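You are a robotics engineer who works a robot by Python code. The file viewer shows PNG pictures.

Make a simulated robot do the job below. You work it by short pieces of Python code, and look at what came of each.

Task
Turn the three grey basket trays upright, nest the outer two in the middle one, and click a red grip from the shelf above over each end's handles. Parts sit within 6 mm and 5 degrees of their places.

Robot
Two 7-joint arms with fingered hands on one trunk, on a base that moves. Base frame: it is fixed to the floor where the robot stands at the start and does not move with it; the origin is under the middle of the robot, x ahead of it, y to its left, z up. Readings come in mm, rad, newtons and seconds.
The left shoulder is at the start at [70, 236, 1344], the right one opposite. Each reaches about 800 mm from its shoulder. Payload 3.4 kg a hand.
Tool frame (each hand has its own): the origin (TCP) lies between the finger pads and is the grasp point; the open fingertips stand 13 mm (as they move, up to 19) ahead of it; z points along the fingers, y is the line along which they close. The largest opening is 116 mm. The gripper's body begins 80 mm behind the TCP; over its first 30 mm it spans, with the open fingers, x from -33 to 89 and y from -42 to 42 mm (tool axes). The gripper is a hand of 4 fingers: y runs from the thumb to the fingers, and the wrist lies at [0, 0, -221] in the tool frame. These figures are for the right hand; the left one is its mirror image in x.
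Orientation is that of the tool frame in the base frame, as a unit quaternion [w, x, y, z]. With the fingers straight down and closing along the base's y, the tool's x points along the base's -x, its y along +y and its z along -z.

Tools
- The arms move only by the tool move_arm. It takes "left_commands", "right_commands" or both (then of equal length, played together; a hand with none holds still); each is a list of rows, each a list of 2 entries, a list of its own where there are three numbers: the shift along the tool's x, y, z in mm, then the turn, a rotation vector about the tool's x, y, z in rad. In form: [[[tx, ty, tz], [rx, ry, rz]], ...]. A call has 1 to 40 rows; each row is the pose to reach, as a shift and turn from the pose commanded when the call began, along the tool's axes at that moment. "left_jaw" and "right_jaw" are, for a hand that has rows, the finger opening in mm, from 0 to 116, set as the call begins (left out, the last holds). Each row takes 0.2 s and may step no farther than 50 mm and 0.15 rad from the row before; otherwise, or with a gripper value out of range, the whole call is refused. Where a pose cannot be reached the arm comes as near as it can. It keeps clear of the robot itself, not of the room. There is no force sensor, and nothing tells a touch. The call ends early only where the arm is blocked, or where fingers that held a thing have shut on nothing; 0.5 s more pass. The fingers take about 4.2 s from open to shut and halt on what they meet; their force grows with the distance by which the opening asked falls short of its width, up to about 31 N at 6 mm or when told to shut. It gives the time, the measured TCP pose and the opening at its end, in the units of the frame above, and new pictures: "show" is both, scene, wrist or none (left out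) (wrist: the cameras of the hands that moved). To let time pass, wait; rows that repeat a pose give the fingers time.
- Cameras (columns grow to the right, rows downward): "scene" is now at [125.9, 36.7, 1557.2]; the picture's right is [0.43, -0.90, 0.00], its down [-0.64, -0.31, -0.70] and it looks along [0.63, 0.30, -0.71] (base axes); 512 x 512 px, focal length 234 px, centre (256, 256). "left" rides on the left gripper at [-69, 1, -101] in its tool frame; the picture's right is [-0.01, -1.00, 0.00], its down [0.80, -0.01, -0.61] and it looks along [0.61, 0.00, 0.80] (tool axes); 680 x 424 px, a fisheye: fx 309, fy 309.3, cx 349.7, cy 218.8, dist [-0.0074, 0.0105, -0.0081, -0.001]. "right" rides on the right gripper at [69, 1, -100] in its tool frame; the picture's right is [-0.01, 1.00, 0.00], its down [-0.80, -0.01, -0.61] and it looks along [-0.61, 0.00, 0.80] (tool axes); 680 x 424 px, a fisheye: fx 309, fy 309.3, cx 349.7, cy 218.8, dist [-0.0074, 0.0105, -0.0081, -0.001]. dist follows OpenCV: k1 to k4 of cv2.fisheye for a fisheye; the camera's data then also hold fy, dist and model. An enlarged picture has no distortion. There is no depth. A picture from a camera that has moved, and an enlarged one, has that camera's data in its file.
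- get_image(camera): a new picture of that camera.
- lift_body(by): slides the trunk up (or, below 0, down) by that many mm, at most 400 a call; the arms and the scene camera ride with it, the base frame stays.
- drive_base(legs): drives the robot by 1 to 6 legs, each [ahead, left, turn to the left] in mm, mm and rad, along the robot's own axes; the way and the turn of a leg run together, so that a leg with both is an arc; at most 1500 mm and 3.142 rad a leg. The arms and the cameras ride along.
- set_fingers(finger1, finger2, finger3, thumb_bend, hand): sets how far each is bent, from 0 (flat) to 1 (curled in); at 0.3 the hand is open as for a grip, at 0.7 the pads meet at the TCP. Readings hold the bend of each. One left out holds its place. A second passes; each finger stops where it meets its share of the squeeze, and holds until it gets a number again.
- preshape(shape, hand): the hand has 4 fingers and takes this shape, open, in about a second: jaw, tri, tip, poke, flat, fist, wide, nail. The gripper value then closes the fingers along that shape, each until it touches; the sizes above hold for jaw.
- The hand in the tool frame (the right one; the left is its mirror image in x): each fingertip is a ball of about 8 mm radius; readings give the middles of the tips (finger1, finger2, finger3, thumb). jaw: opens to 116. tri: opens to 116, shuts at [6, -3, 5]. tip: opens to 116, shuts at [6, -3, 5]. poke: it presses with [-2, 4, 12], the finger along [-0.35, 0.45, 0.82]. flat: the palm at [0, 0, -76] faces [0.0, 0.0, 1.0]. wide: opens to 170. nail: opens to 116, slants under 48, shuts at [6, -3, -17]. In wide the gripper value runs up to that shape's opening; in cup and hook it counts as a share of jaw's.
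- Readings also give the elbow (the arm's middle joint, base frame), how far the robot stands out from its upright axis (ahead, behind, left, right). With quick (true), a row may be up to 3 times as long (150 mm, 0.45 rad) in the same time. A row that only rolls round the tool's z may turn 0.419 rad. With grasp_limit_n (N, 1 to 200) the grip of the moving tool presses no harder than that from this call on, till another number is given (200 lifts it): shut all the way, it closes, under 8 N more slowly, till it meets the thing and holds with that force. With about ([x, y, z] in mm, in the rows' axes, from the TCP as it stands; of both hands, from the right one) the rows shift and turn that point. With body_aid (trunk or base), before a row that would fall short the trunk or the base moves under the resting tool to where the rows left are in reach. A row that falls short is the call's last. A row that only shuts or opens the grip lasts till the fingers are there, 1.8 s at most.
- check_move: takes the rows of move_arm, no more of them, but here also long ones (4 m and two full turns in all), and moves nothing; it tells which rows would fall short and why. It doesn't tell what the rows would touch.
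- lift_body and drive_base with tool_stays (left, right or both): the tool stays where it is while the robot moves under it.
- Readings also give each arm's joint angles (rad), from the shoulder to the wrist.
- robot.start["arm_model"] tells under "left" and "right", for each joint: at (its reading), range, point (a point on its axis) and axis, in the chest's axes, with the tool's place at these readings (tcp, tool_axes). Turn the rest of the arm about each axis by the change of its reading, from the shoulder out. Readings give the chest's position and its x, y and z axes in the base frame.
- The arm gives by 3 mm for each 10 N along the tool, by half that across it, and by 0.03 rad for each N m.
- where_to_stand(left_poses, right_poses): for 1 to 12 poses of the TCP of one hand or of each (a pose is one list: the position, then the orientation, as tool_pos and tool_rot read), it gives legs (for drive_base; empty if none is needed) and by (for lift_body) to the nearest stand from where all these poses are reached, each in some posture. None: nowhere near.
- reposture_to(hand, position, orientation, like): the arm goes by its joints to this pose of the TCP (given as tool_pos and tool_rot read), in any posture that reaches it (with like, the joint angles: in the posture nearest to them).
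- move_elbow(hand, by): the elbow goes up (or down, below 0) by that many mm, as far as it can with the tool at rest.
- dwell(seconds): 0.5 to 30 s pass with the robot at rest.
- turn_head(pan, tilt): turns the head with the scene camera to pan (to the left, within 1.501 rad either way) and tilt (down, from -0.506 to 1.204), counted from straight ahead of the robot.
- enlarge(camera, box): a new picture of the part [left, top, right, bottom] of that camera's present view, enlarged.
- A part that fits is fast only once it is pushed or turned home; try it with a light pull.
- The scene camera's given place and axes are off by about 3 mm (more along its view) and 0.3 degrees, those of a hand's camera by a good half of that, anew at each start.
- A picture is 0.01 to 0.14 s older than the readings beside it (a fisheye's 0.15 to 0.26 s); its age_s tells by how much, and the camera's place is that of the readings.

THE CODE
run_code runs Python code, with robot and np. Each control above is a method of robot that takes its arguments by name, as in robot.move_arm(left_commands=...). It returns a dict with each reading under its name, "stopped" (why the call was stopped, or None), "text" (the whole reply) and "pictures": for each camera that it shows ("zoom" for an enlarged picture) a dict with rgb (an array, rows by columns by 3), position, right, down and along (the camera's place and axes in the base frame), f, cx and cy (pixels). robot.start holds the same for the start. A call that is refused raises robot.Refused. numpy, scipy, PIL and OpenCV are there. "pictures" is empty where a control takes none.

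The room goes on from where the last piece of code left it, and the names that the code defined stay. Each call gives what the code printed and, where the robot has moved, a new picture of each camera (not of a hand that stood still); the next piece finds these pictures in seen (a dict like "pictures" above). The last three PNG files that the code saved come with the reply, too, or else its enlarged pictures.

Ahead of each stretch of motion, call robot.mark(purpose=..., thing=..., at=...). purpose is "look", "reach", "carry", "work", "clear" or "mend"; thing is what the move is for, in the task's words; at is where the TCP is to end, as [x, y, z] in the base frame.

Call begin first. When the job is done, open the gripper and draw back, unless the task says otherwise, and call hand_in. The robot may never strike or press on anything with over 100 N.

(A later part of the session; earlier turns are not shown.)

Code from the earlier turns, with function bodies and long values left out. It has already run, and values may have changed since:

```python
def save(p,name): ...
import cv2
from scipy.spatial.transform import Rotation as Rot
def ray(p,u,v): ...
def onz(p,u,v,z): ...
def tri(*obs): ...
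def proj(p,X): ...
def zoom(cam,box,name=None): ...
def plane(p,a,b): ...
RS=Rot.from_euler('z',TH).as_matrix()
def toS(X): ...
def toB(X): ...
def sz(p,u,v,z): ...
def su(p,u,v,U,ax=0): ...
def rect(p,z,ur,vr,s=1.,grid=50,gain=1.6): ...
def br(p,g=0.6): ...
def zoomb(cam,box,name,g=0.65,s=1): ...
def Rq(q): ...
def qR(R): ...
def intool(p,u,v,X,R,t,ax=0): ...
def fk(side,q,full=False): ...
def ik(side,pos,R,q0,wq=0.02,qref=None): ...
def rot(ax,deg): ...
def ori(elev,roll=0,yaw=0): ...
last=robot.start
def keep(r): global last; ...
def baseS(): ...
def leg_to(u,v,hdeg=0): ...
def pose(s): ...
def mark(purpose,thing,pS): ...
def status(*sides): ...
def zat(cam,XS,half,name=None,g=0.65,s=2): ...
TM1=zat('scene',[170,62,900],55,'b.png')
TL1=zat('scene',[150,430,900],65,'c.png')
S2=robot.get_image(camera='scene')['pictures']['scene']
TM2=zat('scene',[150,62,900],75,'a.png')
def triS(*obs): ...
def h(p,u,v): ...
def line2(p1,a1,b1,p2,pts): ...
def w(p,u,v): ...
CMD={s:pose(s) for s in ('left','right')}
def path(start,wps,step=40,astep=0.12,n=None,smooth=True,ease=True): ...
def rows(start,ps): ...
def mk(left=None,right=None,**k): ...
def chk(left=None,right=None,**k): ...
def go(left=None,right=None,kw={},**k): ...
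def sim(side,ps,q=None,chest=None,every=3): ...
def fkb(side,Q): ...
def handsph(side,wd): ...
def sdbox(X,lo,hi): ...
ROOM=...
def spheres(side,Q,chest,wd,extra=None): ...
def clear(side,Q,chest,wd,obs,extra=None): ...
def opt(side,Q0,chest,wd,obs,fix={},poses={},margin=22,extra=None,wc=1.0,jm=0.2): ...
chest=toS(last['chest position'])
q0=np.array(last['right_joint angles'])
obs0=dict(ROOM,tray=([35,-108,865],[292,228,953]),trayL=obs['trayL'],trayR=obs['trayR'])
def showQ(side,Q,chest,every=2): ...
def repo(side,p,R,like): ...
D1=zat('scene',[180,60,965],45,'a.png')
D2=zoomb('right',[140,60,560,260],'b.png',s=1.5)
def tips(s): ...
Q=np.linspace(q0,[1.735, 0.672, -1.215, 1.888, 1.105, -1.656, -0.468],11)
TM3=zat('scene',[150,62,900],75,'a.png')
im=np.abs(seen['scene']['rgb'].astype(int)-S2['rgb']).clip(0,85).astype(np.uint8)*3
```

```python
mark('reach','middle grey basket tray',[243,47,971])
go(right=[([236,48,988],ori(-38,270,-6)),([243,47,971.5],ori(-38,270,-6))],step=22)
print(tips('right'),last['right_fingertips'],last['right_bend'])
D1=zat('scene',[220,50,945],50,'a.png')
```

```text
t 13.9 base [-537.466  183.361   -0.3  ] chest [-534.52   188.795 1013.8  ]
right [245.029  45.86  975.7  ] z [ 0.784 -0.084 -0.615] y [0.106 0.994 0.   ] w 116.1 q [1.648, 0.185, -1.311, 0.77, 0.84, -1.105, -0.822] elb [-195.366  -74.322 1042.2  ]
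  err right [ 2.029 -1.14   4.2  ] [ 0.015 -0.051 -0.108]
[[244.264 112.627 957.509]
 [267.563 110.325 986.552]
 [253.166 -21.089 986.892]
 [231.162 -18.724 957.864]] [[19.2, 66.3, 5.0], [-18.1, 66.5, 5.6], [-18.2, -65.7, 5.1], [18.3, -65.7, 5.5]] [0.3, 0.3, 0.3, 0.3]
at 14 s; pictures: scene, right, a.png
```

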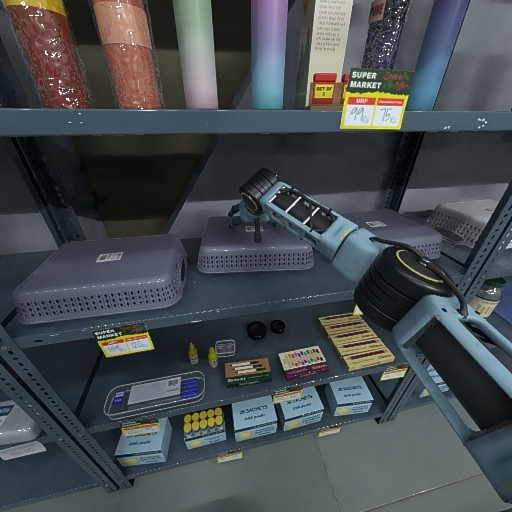

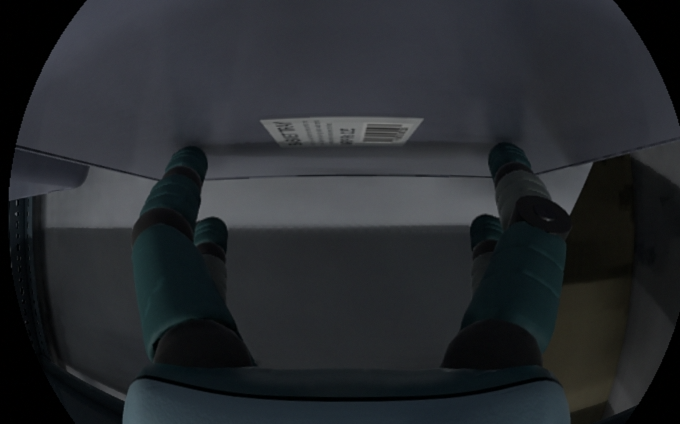

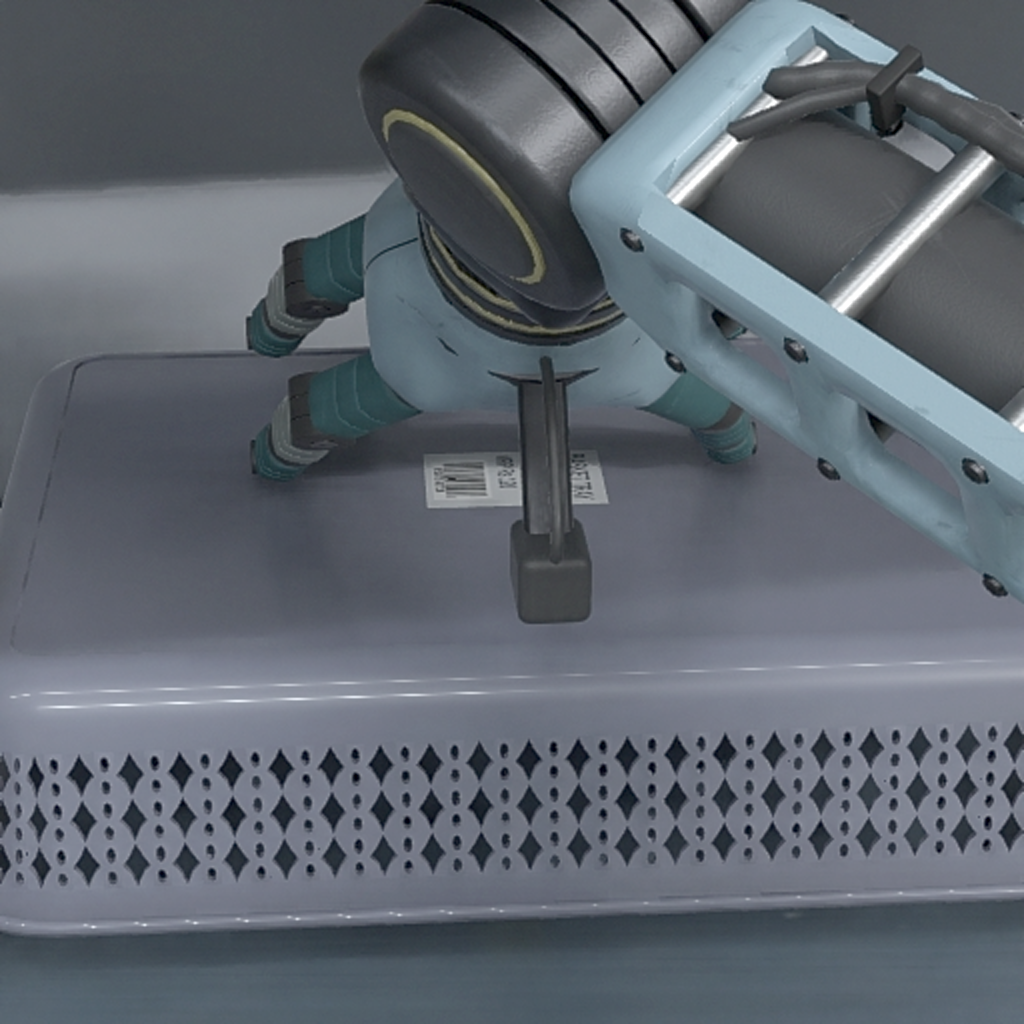

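```python
CMD['right']=(np.array([243,47,971.5]),ori(-38,270,-6))
def mk(left=None,right=None,cmd=False,**k):
    W={s:x for s,x in (('left',left),('right',right)) if x}
    S={s:(CMD[s] if (cmd is True or cmd==s) else pose(s)) for s in W}
    ps={s:path(S[s],x,**k) for s,x in W.items()}
    if len(ps)==2:
        k=dict(k);k['n']=max(len(a) for a in ps.values());ps={s:path(S[s],x,**k) for s,x in W.items()}
    return {s+'_commands':rows(S[s],ps[s]) for s in ps},ps
def go(left=None,right=None,kw={},**k):
    a,ps=mk(left,right,**k);r=keep(robot.move_arm(**a,**kw));status(*ps.keys())
    for s in ps:
        CMD[s]=ps[s][-1]
        p,R=pose(s);print('  rows',len(ps[s]),'err',s,p-ps[s][-1][0],np.degrees(Rot.from_matrix(R@ps[s][-1][1].T).as_rotvec()))
    return r
mark('work','middle grey basket tray',[77,47,975])
go(right=[([75,47,972.5],ori(-38,270,0))],cmd=True,step=17)
print(tips('right'),last['right_bend'])
D1=zat('scene',[50,50,900],95,'a.png')
```

```text
t 16.6 base [-537.371  183.328   -0.3  ] chest [-533.616  187.74  1013.8  ]
right [ 76.047  45.155 973.2  ] z [ 0.792 -0.002 -0.61 ] y [0.005 1.    0.004] w 116.1 q [1.618, 0.73, -1.33, 1.869, 0.862, -1.408, -0.449] elb [-246.028 -211.07  1027.8  ]
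  rows 11 err right [ 1.047 -1.845  0.7  ] [ 0.226 -0.389 -0.303]
[[ 68.64  111.567 955.202]
 [ 91.88  111.528 984.384]
 [ 90.847 -20.669 984.244]
 [ 68.888 -20.437 955.086]] [0.3, 0.3, 0.3, 0.3]
at 17 s; pictures: scene, right, a.png
```

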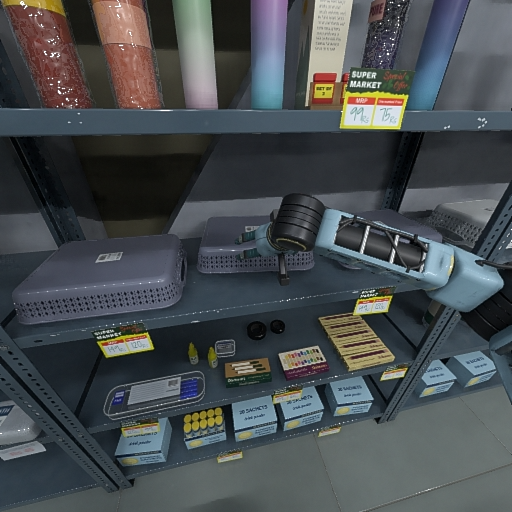

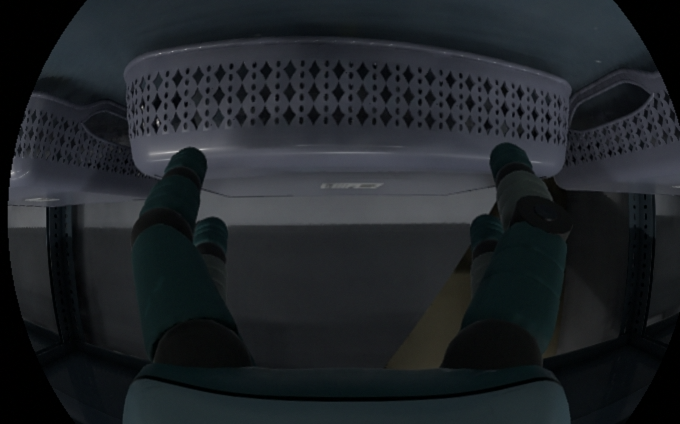

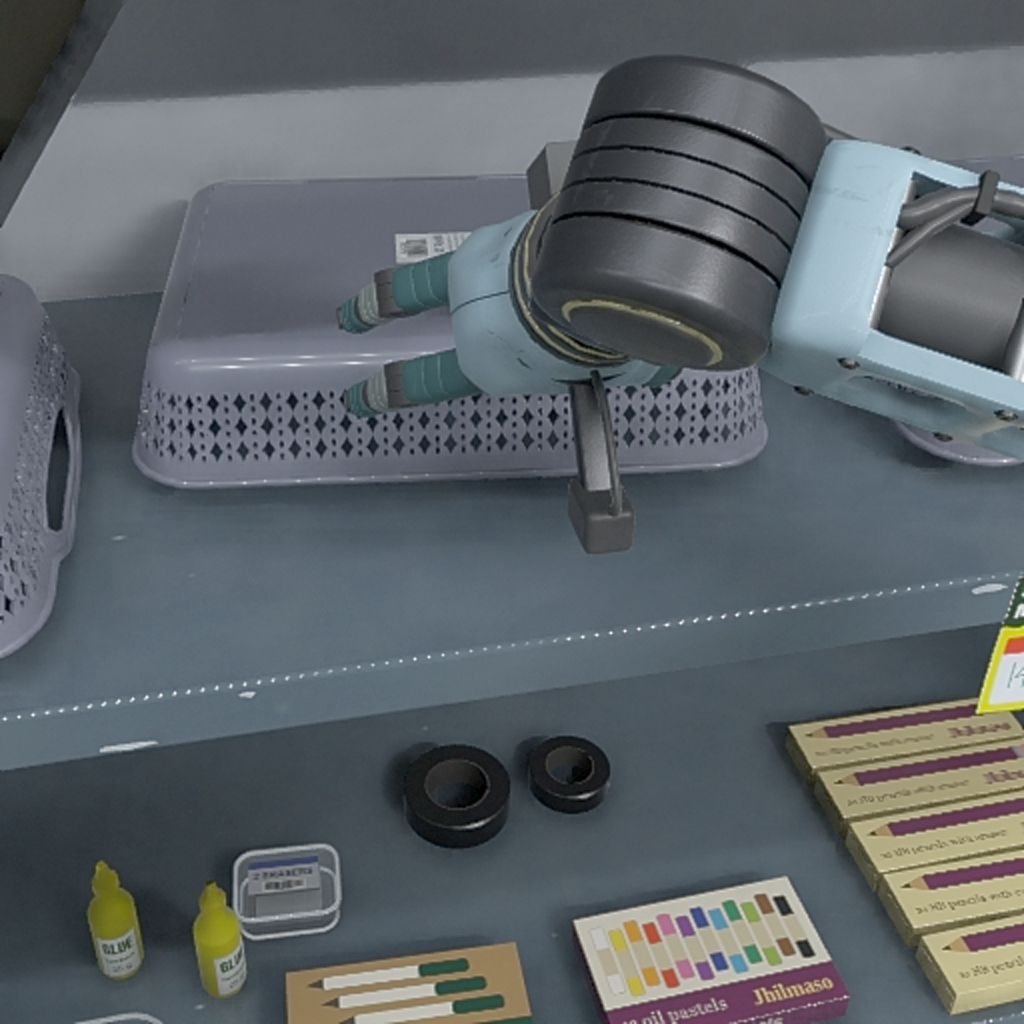

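```python
print('before',sz(*h(TM3,452,294),949),sz(*h(TM3,455,332),949),sz(*h(TM3,200,612),884),sz(*h(TM3,840,589),884),'spot',sz(*h(TM3,103,680),865))
print('after',sz(*h(D1,395,234),949),sz(*h(D1,397,263),949),sz(*h(D1,200,484),884),sz(*h(D1,700,466),884),'spot',sz(*h(D1,120,538),865))
W4=zoomb('right',[545,55,665,175],'a.png',g=.5,s=1.5);W5=zoomb('right',[200,20,500,240],'b.png',g=.5,s=1.5)
B1=zoomb('scene',[0,100,330,330],'c.png',g=.55,s=2)
```

```text
before [257.841  69.375 949.   ] [218.812  74.535 949.   ] [125.339 192.301 884.   ] [ 90.071 -57.825 884.   ] spot [114.569 231.532 865.   ]
after [255.828  69.21  949.   ] [218.224  74.346 949.   ] [124.478 190.056 884.   ] [ 89.447 -57.474 884.   ] spot [113.812 230.959 865.   ]
at 17 s; pictures: a.png, b.png, c.png
```

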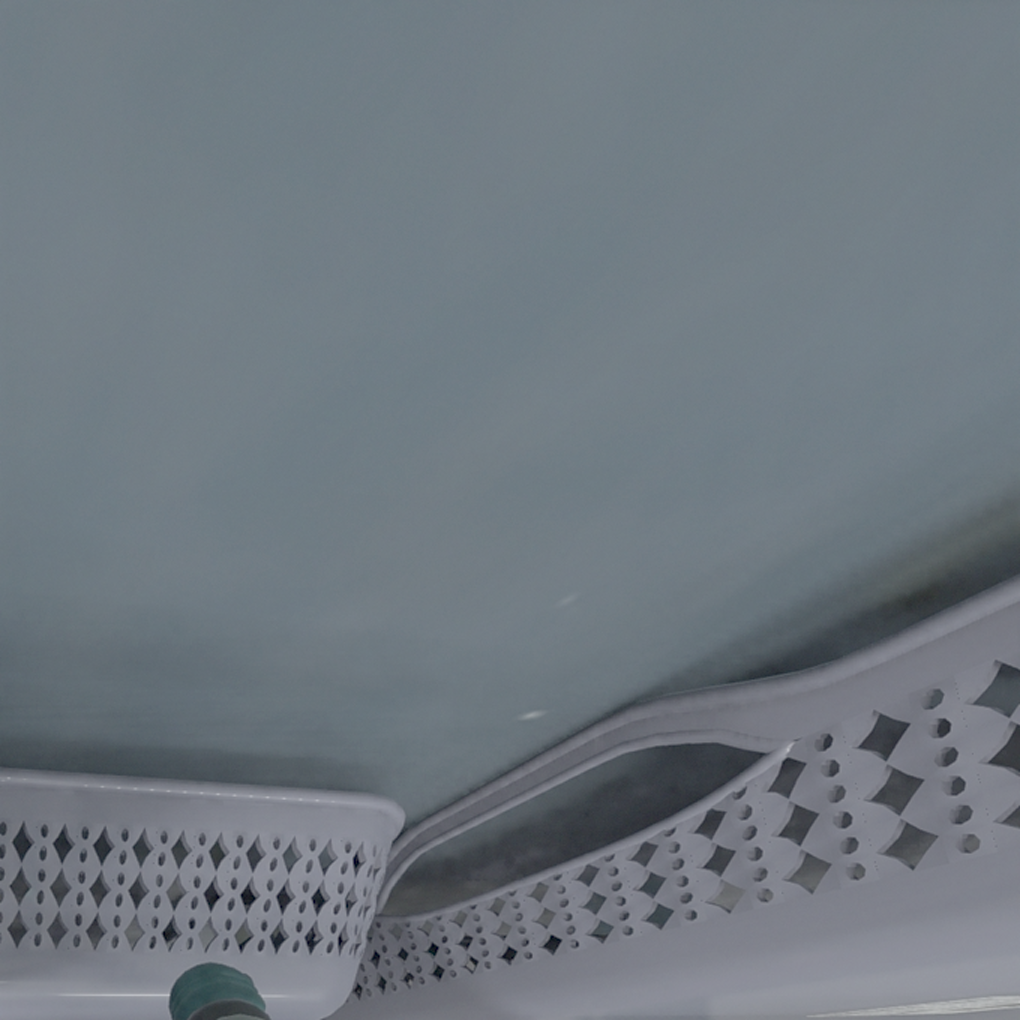

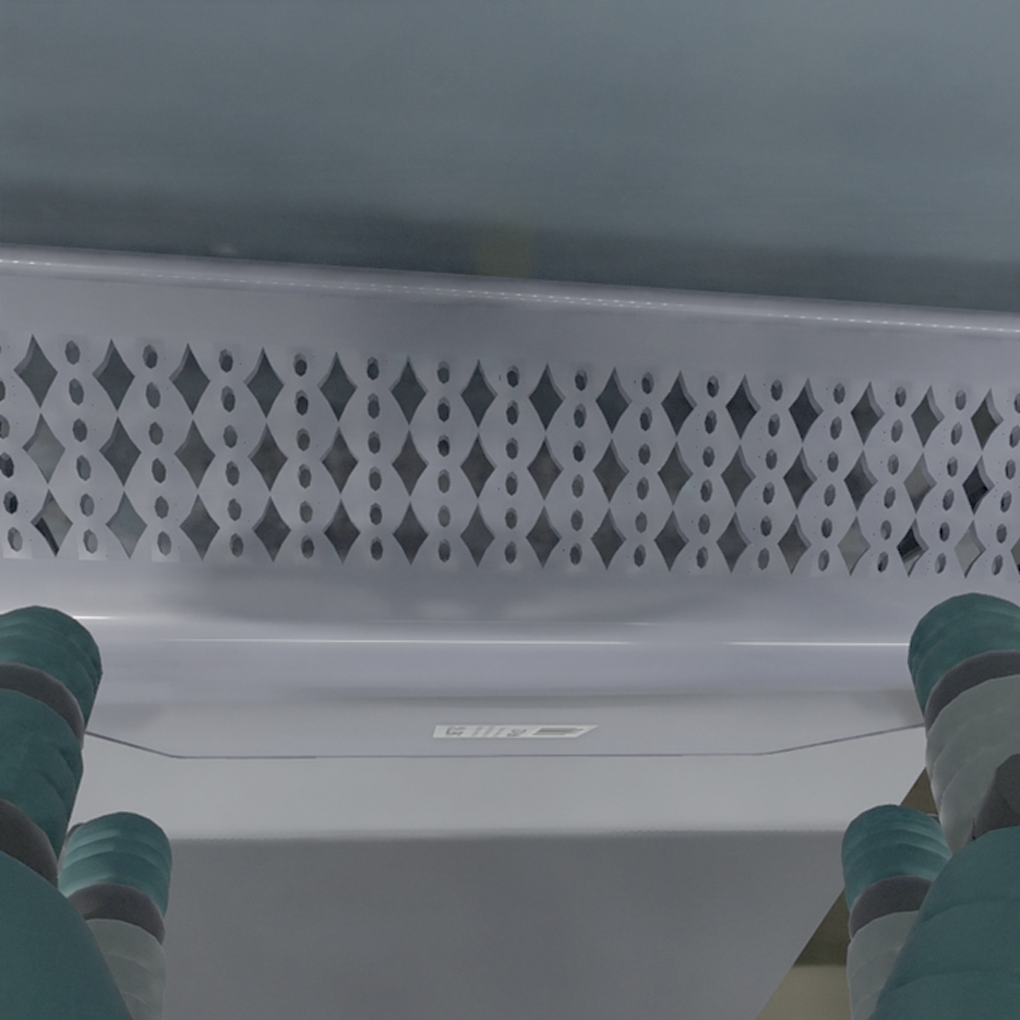

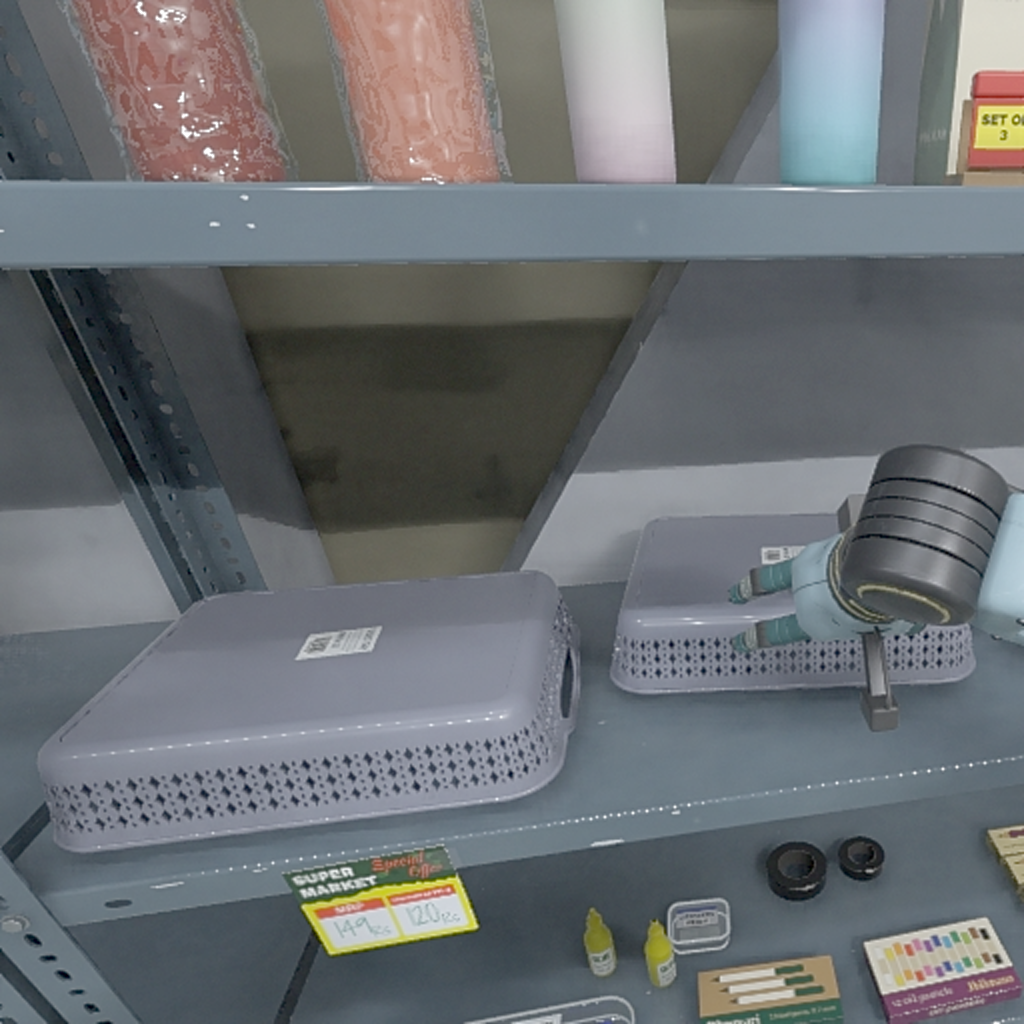

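```python
n,c=plane(W5,np.array([200,838])/1.5,np.array([840,830])/1.5)
for a in [(100,134),(400,113),(900,87)]:
    o,d=ray(*h(TM2,*a));print('wall',toS(o+d*(c-n@o)/(n@d)))
print('far edge',sz(*h(D1,230,180),948),sz(*h(D1,520,173),948),sz(*h(TM3,750,216),948))
print('left far edge',sz(*h(TL1,260,280),948),sz(*h(TL1,850,203),948))
wl=[([-120,440,1010],ori(-70,270)),([0,425,995],ori(-50,270)),([130,425,992],ori(-45,270))]
wr=[([100,44,990],ori(-42,270,-3)),([214,34,991],ori(-46,270,-7))]
print(pose('left')[1],ori(-90,270))
chk(left=wl,right=wr,step=30)
a,ps=mk(left=wl,right=wr,step=30)
def simQ(side,ps,q=None,chest=None):
    q=np.array(last[side+'_joint angles'] if q is None else q);c=toS(last['chest position']) if chest is None else np.array(chest,float);Q=[];em=0
    for p,R in ps:
        q,e1,e2=ik(side,p-c,R,q);Q.append(q);em=max(em,e1)
    if em>1: print('sim short',em)
    return np.array(Q)
chest=toS(last['chest position'])
obs0['tray']=([90,-120,865],[360,216,951])
for s in ps:
    Q=simQ(s,ps[s]);showQ(s,Q,chest,3);print(clear(s,Q,chest,116,obs0),clear(s,Q[-1:],chest+[150,0,0],116,obs0))
```

```text
wall [405.548 218.972 987.6  ]
wall [408.754  67.472 987.651]
wall [ 399.942 -204.713  987.499]
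far edge [358.89  156.895 948.   ] [333.78  -24.099 948.   ] [323.202 -93.228 948.   ]
left far edge [255.43  542.098 948.   ] [250.3   289.897 948.   ]
[[-1.     0.005 -0.002]
 [ 0.005  1.    -0.002]
 [ 0.002 -0.002 -1.   ]] [[-1. -0.  0.]
 [-0.  1.  0.]
 [-0. -0. -1.]]
[16, 16] every row is in reach
left fingertips at the last pose, as now bent (base frame): [[418.0, 665.0, 1003.0], [392.0, 656.0, 976.0], [436.0, 532.0, 976.0], [461.0, 541.0, 1003.0]]
right fingertips at the last pose, as now bent (base frame): [[608.0, 319.0, 974.0], [635.0, 325.0, 1001.0], [663.0, 196.0, 1001.0], [637.0, 190.0, 975.0]]
0 [-234.  472. 1109.] el,yaw -88 -3 x [-1.    0.   -0.03] [ 0.21  2.31  0.51  1.86 -0.61  1.87 -0.99] elb [-482.  615. 1210.]
3 [-182.  454. 1045.] el,yaw -79 0 x [-0.98  0.   -0.19] [ 0.15  2.26  0.46  2.05 -0.78  1.55 -0.92] elb [-469.  624. 1201.]
6 [-109.  438. 1008.] el,yaw -68 0 x [-0.93  0.   -0.38] [ 0.    2.32  0.46  2.1  -0.97  1.21 -0.84] elb [-441.  614. 1209.]
9 [-26. 426. 996.] el,yaw -54 0 x [-0.81  0.   -0.59] [-0.16  2.42  0.45  2.05 -1.21  0.89 -0.7 ] elb [-406.  593. 1221.]
12 [ 59. 425. 993.] el,yaw -48 0 x [-0.74 -0.   -0.67] [-0.4   2.54  0.49  1.81 -1.3   0.72 -0.69] elb [-353.  566. 1220.]
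15 [130. 425. 992.] el,yaw -45 0 x [-0.71 -0.   -0.71] [-0.7   2.55  0.7   1.51 -1.4   0.77 -0.76] elb [-298.  560. 1182.]
{'upper': 28, 'postL': 72, 'trayL': 12} {'upper': 3, 'postL': 17, 'trayL': 12}
0 [ 80.  45. 977.] el,yaw -38 -1 x [-0.62  0.01 -0.78] [ 1.63  0.71 -1.33  1.83  0.88 -1.42 -0.46] elb [-241. -207. 1034.]
3 [105.  44. 990.] el,yaw -42 -3 x [-0.67  0.04 -0.74] [ 1.67  0.61 -1.32  1.63  0.95 -1.45 -0.54] elb [-228. -183. 1045.]
6 [133.  42. 991.] el,yaw -43 -4 x [-0.68  0.05 -0.73] [ 1.68  0.53 -1.32  1.46  0.95 -1.42 -0.6 ] elb [-218. -165. 1048.]
9 [162.  39. 991.] el,yaw -44 -5 x [-0.7   0.06 -0.72] [ 1.69  0.44 -1.33  1.27  0.96 -1.38 -0.68] elb [-210. -142. 1052.]
12 [190.  37. 991.] el,yaw -45 -6 x [-0.71  0.08 -0.7 ] [ 1.7   0.34 -1.33  1.04  0.98 -1.33 -0.77] elb [-202. -114. 1056.]
15 [214.  34. 991.] el,yaw -46 -7 x [-0.71  0.09 -0.69] [ 1.72  0.22 -1.33  0.8   0.99 -1.27 -0.87] elb [-197.  -82. 1062.]
{'upper': 21, 'tagU': 71, 'tray': 7} {'upper': 21, 'tray': 13}
at 17 s; pictures: scene
```

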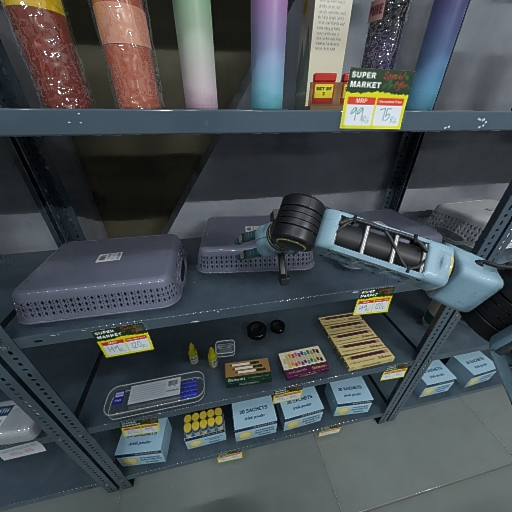

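```python
mark('mend','middle grey basket tray',[378,30,955])
go(left=[([-295,477,1070],ori(-90,270))],right=[([92,44,995],ori(-41,270,-2)),([208,34,996],ori(-46,270,-7))],step=28)
r=keep(robot.drive_base(legs=[leg_to(-368,183)]));status('right')
print(tips('right'))
D1=zat('scene',[330,35,950],60,'a.png');D2=zoomb('right',[140,60,560,260],'b.png',g=.5,s=1.5)
```

```text
t 19.1 base [-537.371  183.328   -0.3  ] chest [-535.046  189.719 1012.6  ]
left [-294.969  476.853 1071.4  ] z [-0.002 -0.002 -1.   ] y [ 0.005  1.    -0.002] w 115.9 q [0.511, 2.185, 0.347, 2.131, -0.562, 1.904, -0.881] elb [-520.701  642.255 1171.2  ]
right [209.037  35.494 995.9  ] z [ 0.688 -0.08  -0.721] y [0.117 0.993 0.001] w 116.1 q [1.723, 0.246, -1.304, 0.853, 0.988, -1.304, -0.86] elb [-197.004  -91.537 1060.4  ]
  rows 7 err left [ 0.031 -0.147  1.4  ] [-0.094  0.132 -0.263]
  rows 7 err right [ 1.037  1.494 -0.1  ] [0.098 0.142 0.263]
STOPPED stopped in leg 1: the robot was blocked (the scanner: something stands in an arm's way); the commanded pose is now the measured one
t 26.1 base [-370.546  186.053   -0.071] chest [-367.796  188.485 1012.6  ]
right [374.128  41.15  994.6  ] z [ 0.688 -0.07  -0.723] y [ 0.101  0.995 -0.001] w 116.1 q [1.721, 0.257, -1.302, 0.871, 0.99, -1.306, -0.866] elb [ -30.678  -90.862 1061.5  ]
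[[ 370.464  108.153  977.674]
 [ 397.715  105.601 1003.023]
 [ 384.078  -25.894 1003.536]
 [ 358.11   -23.271  978.017]]
at 26 s; pictures: scene, right, left, a.png, b.png
```

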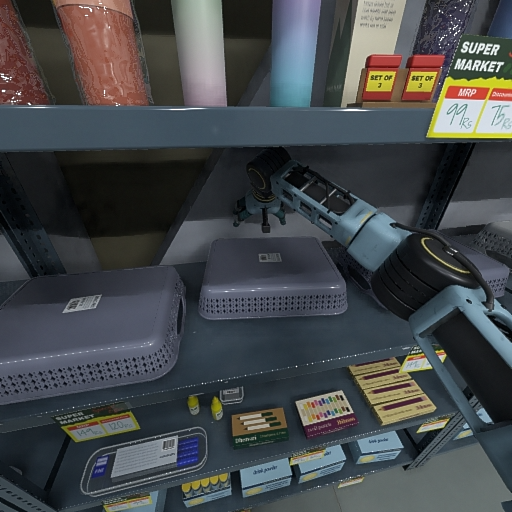

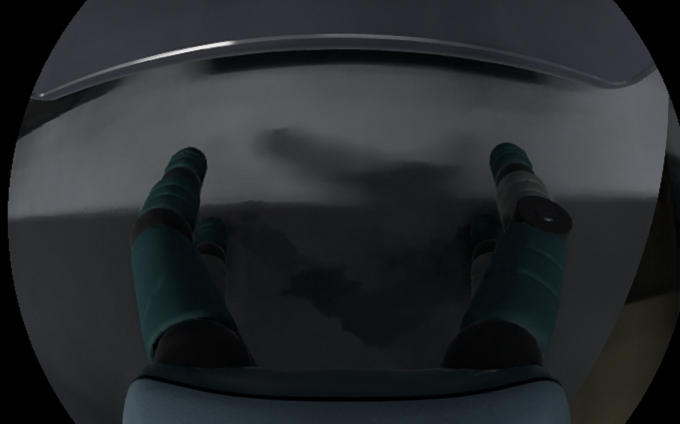

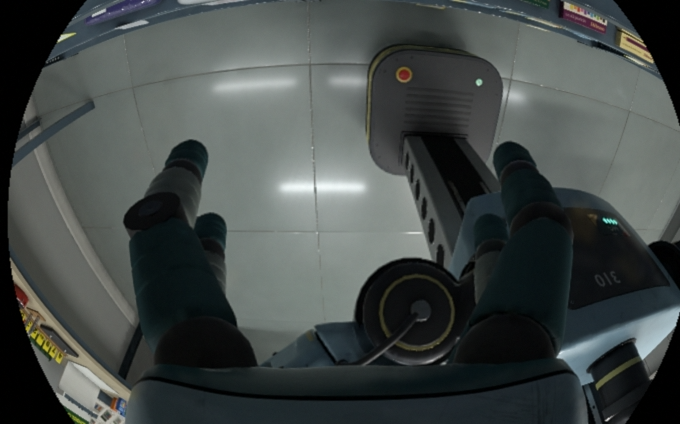

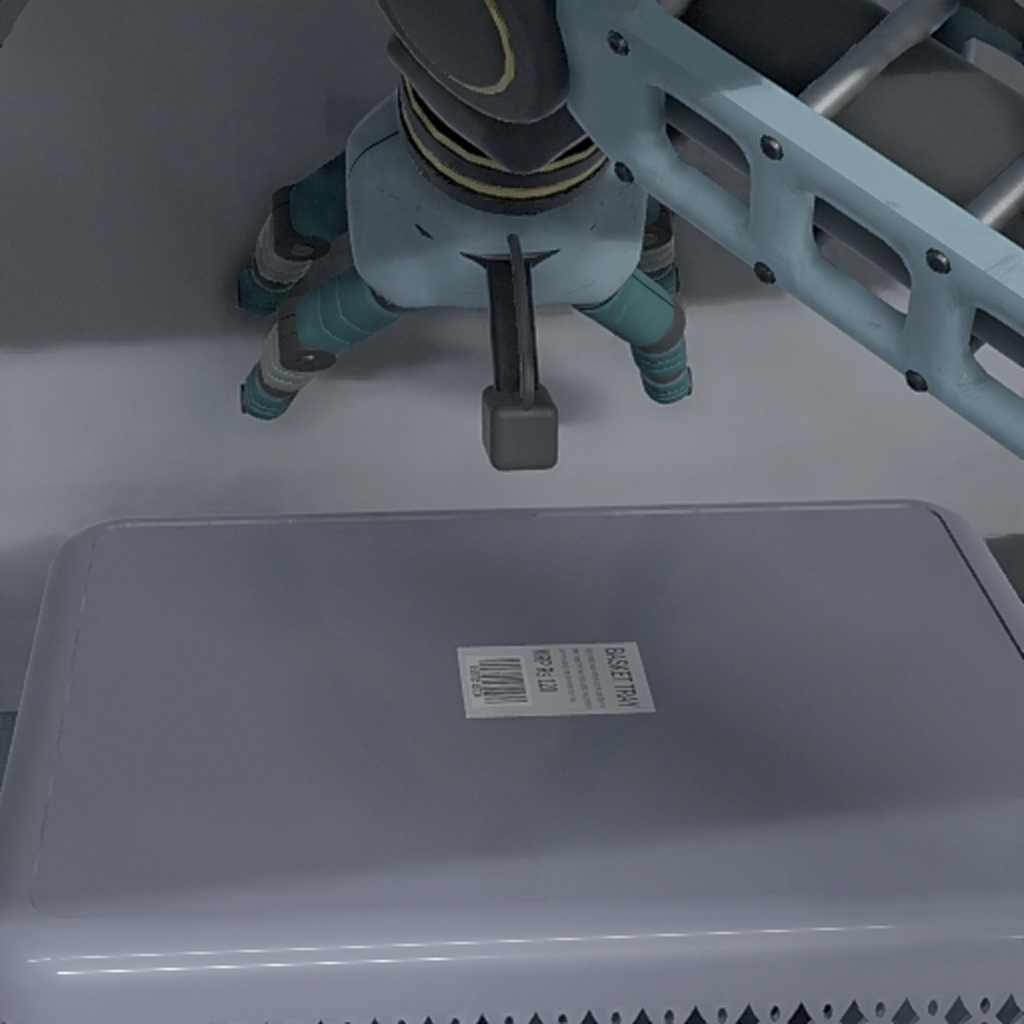

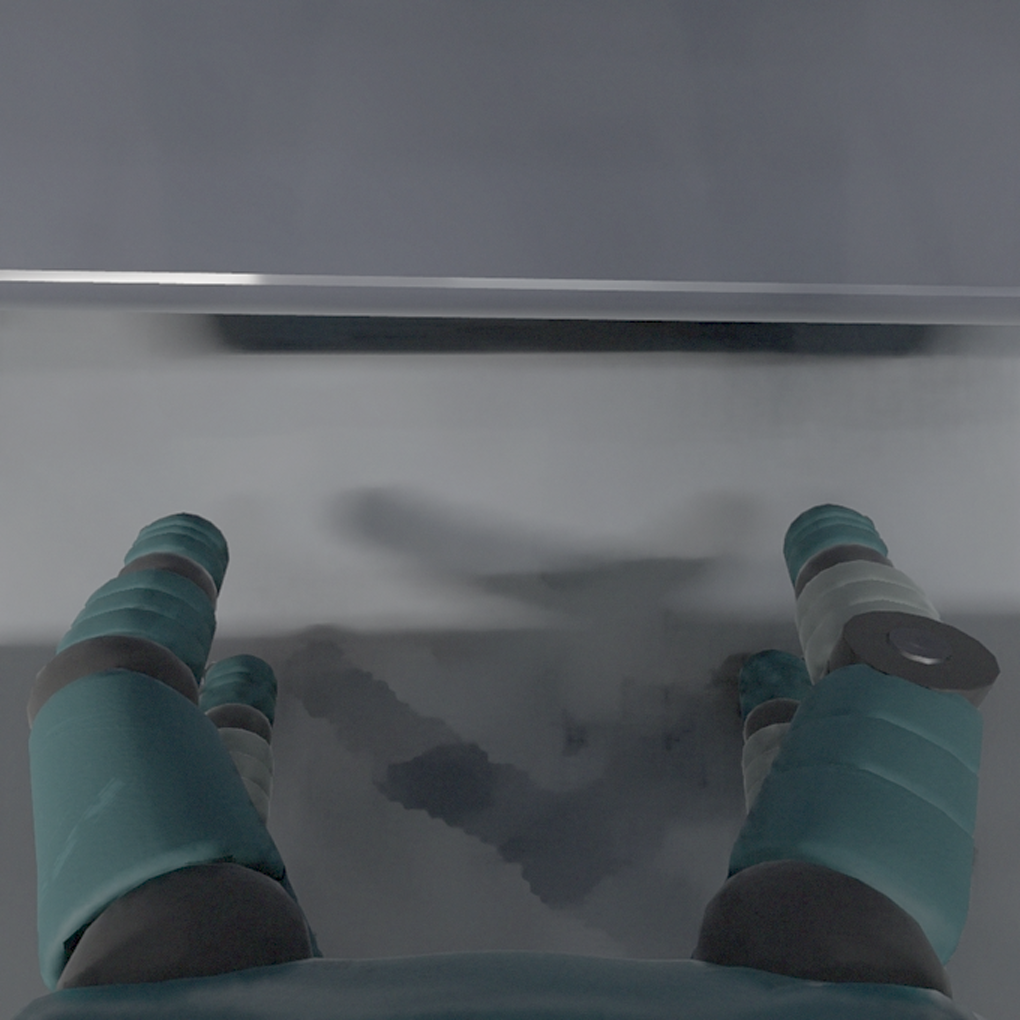

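```python
print([sz(*w(D2,*a),950).round(1) for a in [(5,275),(1015,291)]],[sz(*w(D2,*a),947).round(1) for a in [(200,313),(1000,325)]])
lab=np.array([sz(*h(D1,*a),949.5) for a in [(457,647),(636,642),(655,712),(466,718)]]);print(lab,lab.mean(0))
wr=[([370,39,956],ori(-49,270,-7)),([300,40,954],ori(-49,270,-3)),([195,42,954],ori(-49,270,0))]
chk(right=wr,step=18)
a,ps=mk(right=wr,step=18);chest=toS(last['chest position']);Q=simQ('right',ps['right']);showQ('right',Q,chest,3);print(clear('right',Q,chest,116,ROOM))
```

```text
[array([321.9, -30.3, 950. ]), array([342.9, 126.2, 950. ])] [array([335.6,  -8.4, 947. ]), array([354.6, 132.6, 947. ])]
[[253.651  69.092 949.5  ]
 [246.39   17.494 949.5  ]
 [209.383  22.774 949.5  ]
 [216.436  74.316 949.5  ]] [231.465  45.919 949.5  ]
[13] every row is in reach
right fingertips at the last pose, as now bent (base frame): [[580.0, 315.0, 939.0], [607.0, 325.0, 964.0], [650.0, 200.0, 963.0], [624.0, 191.0, 939.0]]
0 [374.  41. 984.] el,yaw -47 -6 x [-0.73  0.08 -0.68] [ 1.7   0.24 -1.31  0.84  0.99 -1.29 -0.87] elb [ -31.  -86. 1057.]
3 [346.  39. 955.] el,yaw -49 -5 x [-0.75  0.07 -0.66] [ 1.64  0.37 -1.32  1.09  0.99 -1.35 -0.77] elb [ -36. -121. 1039.]
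6 [292.  40. 954.] el,yaw -49 -3 x [-0.75  0.04 -0.66] [ 1.62  0.54 -1.3   1.45  1.   -1.43 -0.65] elb [ -52. -166. 1032.]
9 [239.  41. 954.] el,yaw -49 -1 x [-0.75  0.02 -0.66] [ 1.6   0.67 -1.28  1.73  1.02 -1.51 -0.55] elb [ -69. -196. 1029.]
12 [195.  42. 954.] el,yaw -49 0 x [-0.75 -0.   -0.66] [ 1.6   0.75 -1.26  1.93  1.05 -1.56 -0.48] elb [ -82. -216. 1028.]
{'upper': 26, 'shelf': 62}
at 26 s; pictures: scene
```

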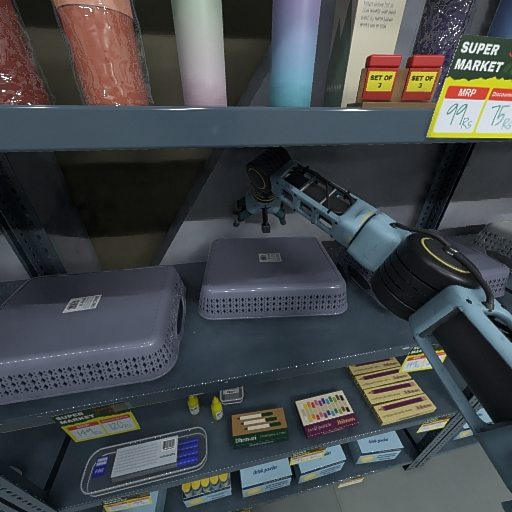

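```python
mark('work','middle grey basket tray',[205,42,954])
go(right=[([372,39,957],ori(-49,270,-7)),([350,39,954],ori(-49,270,-6.5)),([280,41,954],ori(-49,270,-2.5)),([205,42,954],ori(-49,270,0))],step=16)
print(tips('right'),last['right_bend'])
D1=zat('scene',[30,50,900],140,'a.png')
```

```text
t 29.4 base [-370.546  186.053   -0.071] chest [-367.981  188.867 1015.4  ]
right [205.773  42.555 956.2  ] z [ 0.66   0.    -0.751] y [0.001 1.    0.001] w 115.1 q [1.574, 0.749, -1.241, 1.904, 1.028, -1.559, -0.496] elb [ -77.122 -213.937 1027.6  ]
  rows 14 err right [0.773 0.555 2.2  ] [ 0.059 -0.326 -0.062]
[[194.183 110.085 940.155]
 [223.135 109.029 964.016]
 [222.737 -23.171 964.32 ]
 [195.591 -23.117 939.918]] [0.29, 0.3, 0.3, 0.31]
at 29 s; pictures: scene, right, a.png
```

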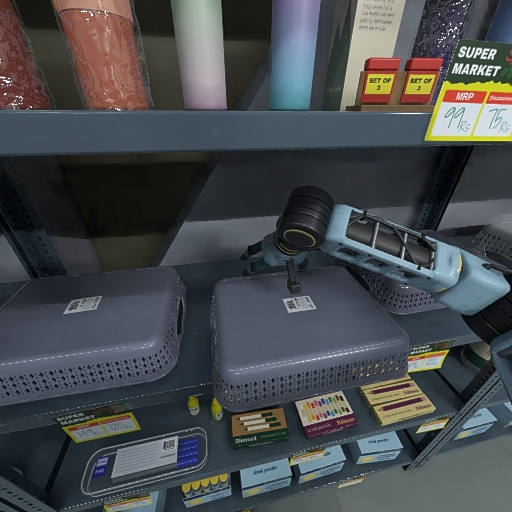

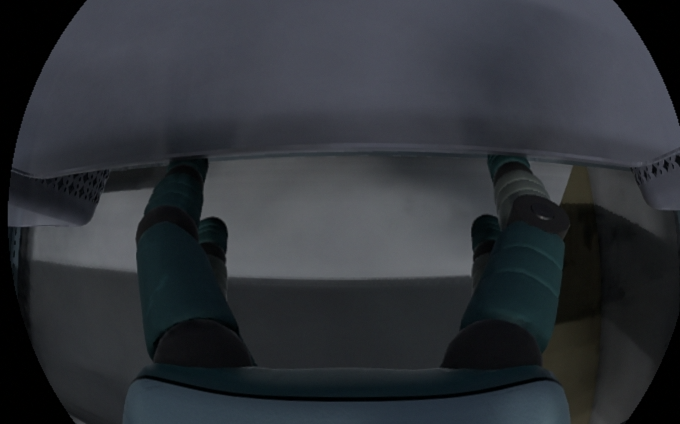

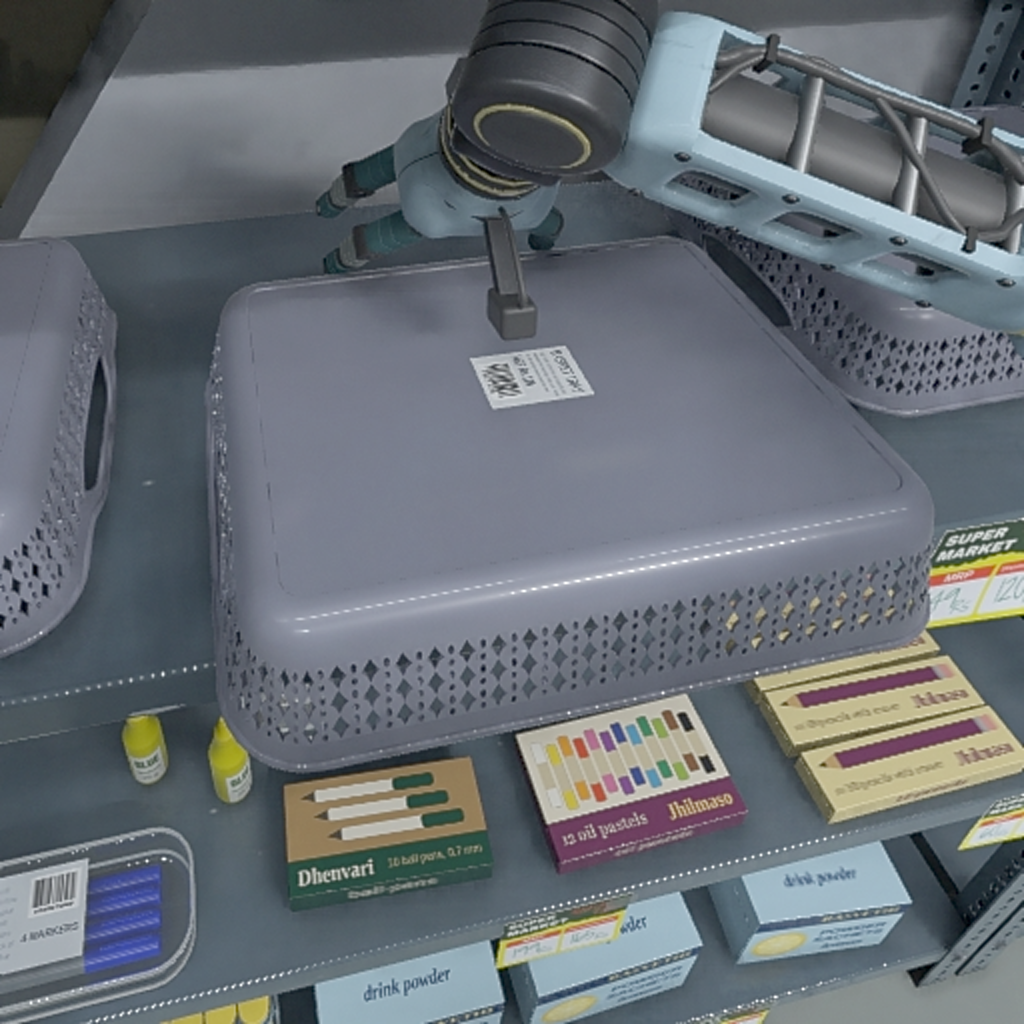

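```python
lab=np.array([sz(*h(D1,*a),949.5) for a in [(470,357),(565,345),(594,395),(492,409)]]);print(lab,lab.mean(0))
print('rim',sz(*h(D1,340,765),884),sz(*h(D1,890,650),884))
obs=dict(ROOM,tray=([-72,-128,882],[192,210,953]),trayL=([14,250,865],[274,588,953]),trayR=([58,-500,865],[318,-164,953]))
qc=np.array(last['right_joint angles'])
for ub in (-590,-620):
    chest=np.array([ub+3,188,1014.])
    A=(np.array([205-(-370.5-ub),42,1000]),ori(-47,270));B=(np.array([-85,42,852]),ori(70,180))
    qa=ik('right',A[0]-chest,A[1],qc)[0];qb=ik('right',B[0]-chest,B[1],np.array([.6,.4,-1.2,1.2,-2.1,-1.75,-.8]))[0]
    Q0=np.linspace(qa,qb,18);Q0[:,3]+=.7*np.sin(np.linspace(0,np.pi,18));Q0[:,0]-=.5*np.sin(np.linspace(0,np.pi,18))
    Q,c=opt('right',Q0,chest,80,obs,fix={0:qa},poses={17:B},jm=.15,margin=25);print(ub,c,clear('right',Q,chest,80,obs));showQ('right',Q,chest)
```

```text
[[ 88.67   56.617 949.5  ]
 [ 87.927   4.74  949.5  ]
 [ 50.478   4.819 949.5  ]
 [ 51.179  56.878 949.5  ]] [ 69.563  30.763 949.5  ]
rim [-60.064 150.575 884.   ] [-61.061 -95.245 884.   ]
-590 2.1963335873586116 {'shelf': 29, 'tray': 23}
0 [ -15.   44. 1004.] el,yaw -46 0 x [-0.73 -0.   -0.69] [ 1.66  0.7  -1.2   1.85  1.07 -1.61 -0.53] elb [-296. -206. 1044.]
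2 [-100.   80.  977.] el,yaw -40 0 x [-0.64 -0.09 -0.77] [ 1.47  0.68 -1.1   2.26  0.87 -1.82 -0.36] elb [-291. -202. 1005.]
4 [-126.  102.  902.] el,yaw -35 -1 x [-0.57 -0.16 -0.81] [ 1.2   0.62 -1.2   2.4   0.46 -1.88 -0.35] elb [-293. -186.  937.]
6 [-121.   99.  858.] el,yaw -25 -6 x [-0.43 -0.24 -0.87] [ 0.93  0.58 -1.3   2.38 -0.07 -1.87 -0.49] elb [-319. -175.  875.]
8 [-112.   82.  846.] el,yaw -11 -13 x [-0.27 -0.37 -0.89] [ 0.74  0.55 -1.36  2.28 -0.55 -1.83 -0.63] elb [-347. -169.  836.]
10 [-100.   68.  842.] el,yaw 5 -19 x [-0.12 -0.55 -0.83] [ 0.63  0.51 -1.38  2.08 -0.96 -1.77 -0.71] elb [-367. -159.  813.]
12 [-92.  58. 843.] el,yaw 23 -23 x [-0.   -0.73 -0.68] [ 0.57  0.47 -1.38  1.83 -1.31 -1.72 -0.73] elb [-376. -148.  801.]
14 [-88.  51. 846.] el,yaw 42 -23 x [ 0.05 -0.89 -0.45] [ 0.56  0.43 -1.37  1.55 -1.63 -1.73 -0.72] elb [-375. -138.  797.]
16 [-86.  45. 850.] el,yaw 62 -15 x [ 0.04 -0.99 -0.15] [ 0.61  0.4  -1.35  1.24 -1.91 -1.78 -0.7 ] elb [-364. -130.  802.]
17 [-85.  42. 852.] el,yaw 70 0 x [ 0. -1. -0.] [ 0.64  0.39 -1.34  1.09 -2.05 -1.81 -0.7 ] elb [-356. -127.  807.]
-620 1.6508597275179557 {'shelf': 29, 'tray': 24}
0 [ -45.   43. 1004.] el,yaw -46 0 x [-0.72 -0.   -0.69] [ 1.66  0.71 -1.2   1.85  1.07 -1.61 -0.53] elb [-326. -206. 1044.]
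2 [-96.  60. 993.] el,yaw -35 -4 x [-0.57 -0.14 -0.81] [ 1.48  0.71 -1.11  2.19  0.75 -1.77 -0.49] elb [-324. -207. 1006.]
4 [-119.   69.  949.] el,yaw -25 -6 x [-0.43 -0.26 -0.86] [ 1.24  0.67 -1.17  2.37  0.33 -1.86 -0.52] elb [-328. -199.  951.]
6 [-121.   69.  906.] el,yaw -16 -11 x [-0.32 -0.36 -0.88] [ 1.02  0.63 -1.29  2.36 -0.14 -1.86 -0.61] elb [-343. -189.  898.]
8 [-120.   65.  872.] el,yaw -5 -16 x [-0.21 -0.48 -0.85] [ 0.84  0.58 -1.39  2.23 -0.59 -1.84 -0.69] elb [-363. -175.  856.]
10 [-105.   59.  860.] el,yaw 11 -22 x [-0.09 -0.62 -0.78] [ 0.74  0.51 -1.42  1.99 -0.97 -1.78 -0.72] elb [-376. -157.  830.]
12 [-95.  54. 856.] el,yaw 28 -25 x [ 0.   -0.78 -0.63] [ 0.68  0.44 -1.42  1.7  -1.29 -1.75 -0.71] elb [-382. -140.  815.]
14 [-89.  49. 853.] el,yaw 46 -25 x [ 0.04 -0.91 -0.41] [ 0.67  0.38 -1.41  1.39 -1.58 -1.75 -0.67] elb [-381. -125.  810.]
16 [-86.  45. 852.] el,yaw 63 -15 x [ 0.03 -0.99 -0.14] [ 0.7   0.33 -1.4   1.07 -1.84 -1.8  -0.63] elb [-372. -111.  812.]
17 [-85.  42. 852.] el,yaw 70 0 x [ 0. -1. -0.] [ 0.73  0.3  -1.4   0.9  -1.96 -1.84 -0.62] elb [-366. -104.  816.]
at 29 s; pictures: none, as the robot has not moved
```

```python
go(right=[([194,42,954],ori(-49,270,0)),([194,42,975],ori(-49,270,0)),([170,42,1003],ori(-45,270,0))],step=20,cmd=True)
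mark('reach','middle grey basket tray',[-62,31,922])
r=keep(robot.drive_base(legs=[leg_to(-608,183)]));status('right')
D1=zat('scene',[30,31,900],100,'a.png')
```

```text
t 30.8 base [-370.546  186.053   -0.071] chest [-368.305  188.239 1013.2  ]
right [ 171.238   40.045 1001.6  ] z [ 0.71  -0.    -0.704] y [0.001 1.    0.001] w 115.0 q [1.674, 0.796, -1.201, 2.032, 1.089, -1.642, -0.44] elb [ -89.999 -224.497 1043.7  ]
  rows 5 err right [ 1.238 -1.955 -1.4  ] [ 0.029 -0.227 -0.05 ]
t 32.7 base [-610.677  183.484    0.159] chest [-604.505  183.881 1013.6  ]
right [ -66.486   37.699 1001.   ] z [ 0.708  0.001 -0.706] y [-0.003  1.    -0.001] w 115.0 q [1.672, 0.794, -1.201, 2.028, 1.089, -1.641, -0.442] elb [-333.226 -226.838 1045.5  ]
at 33 s; pictures: scene, right, left, a.png
```

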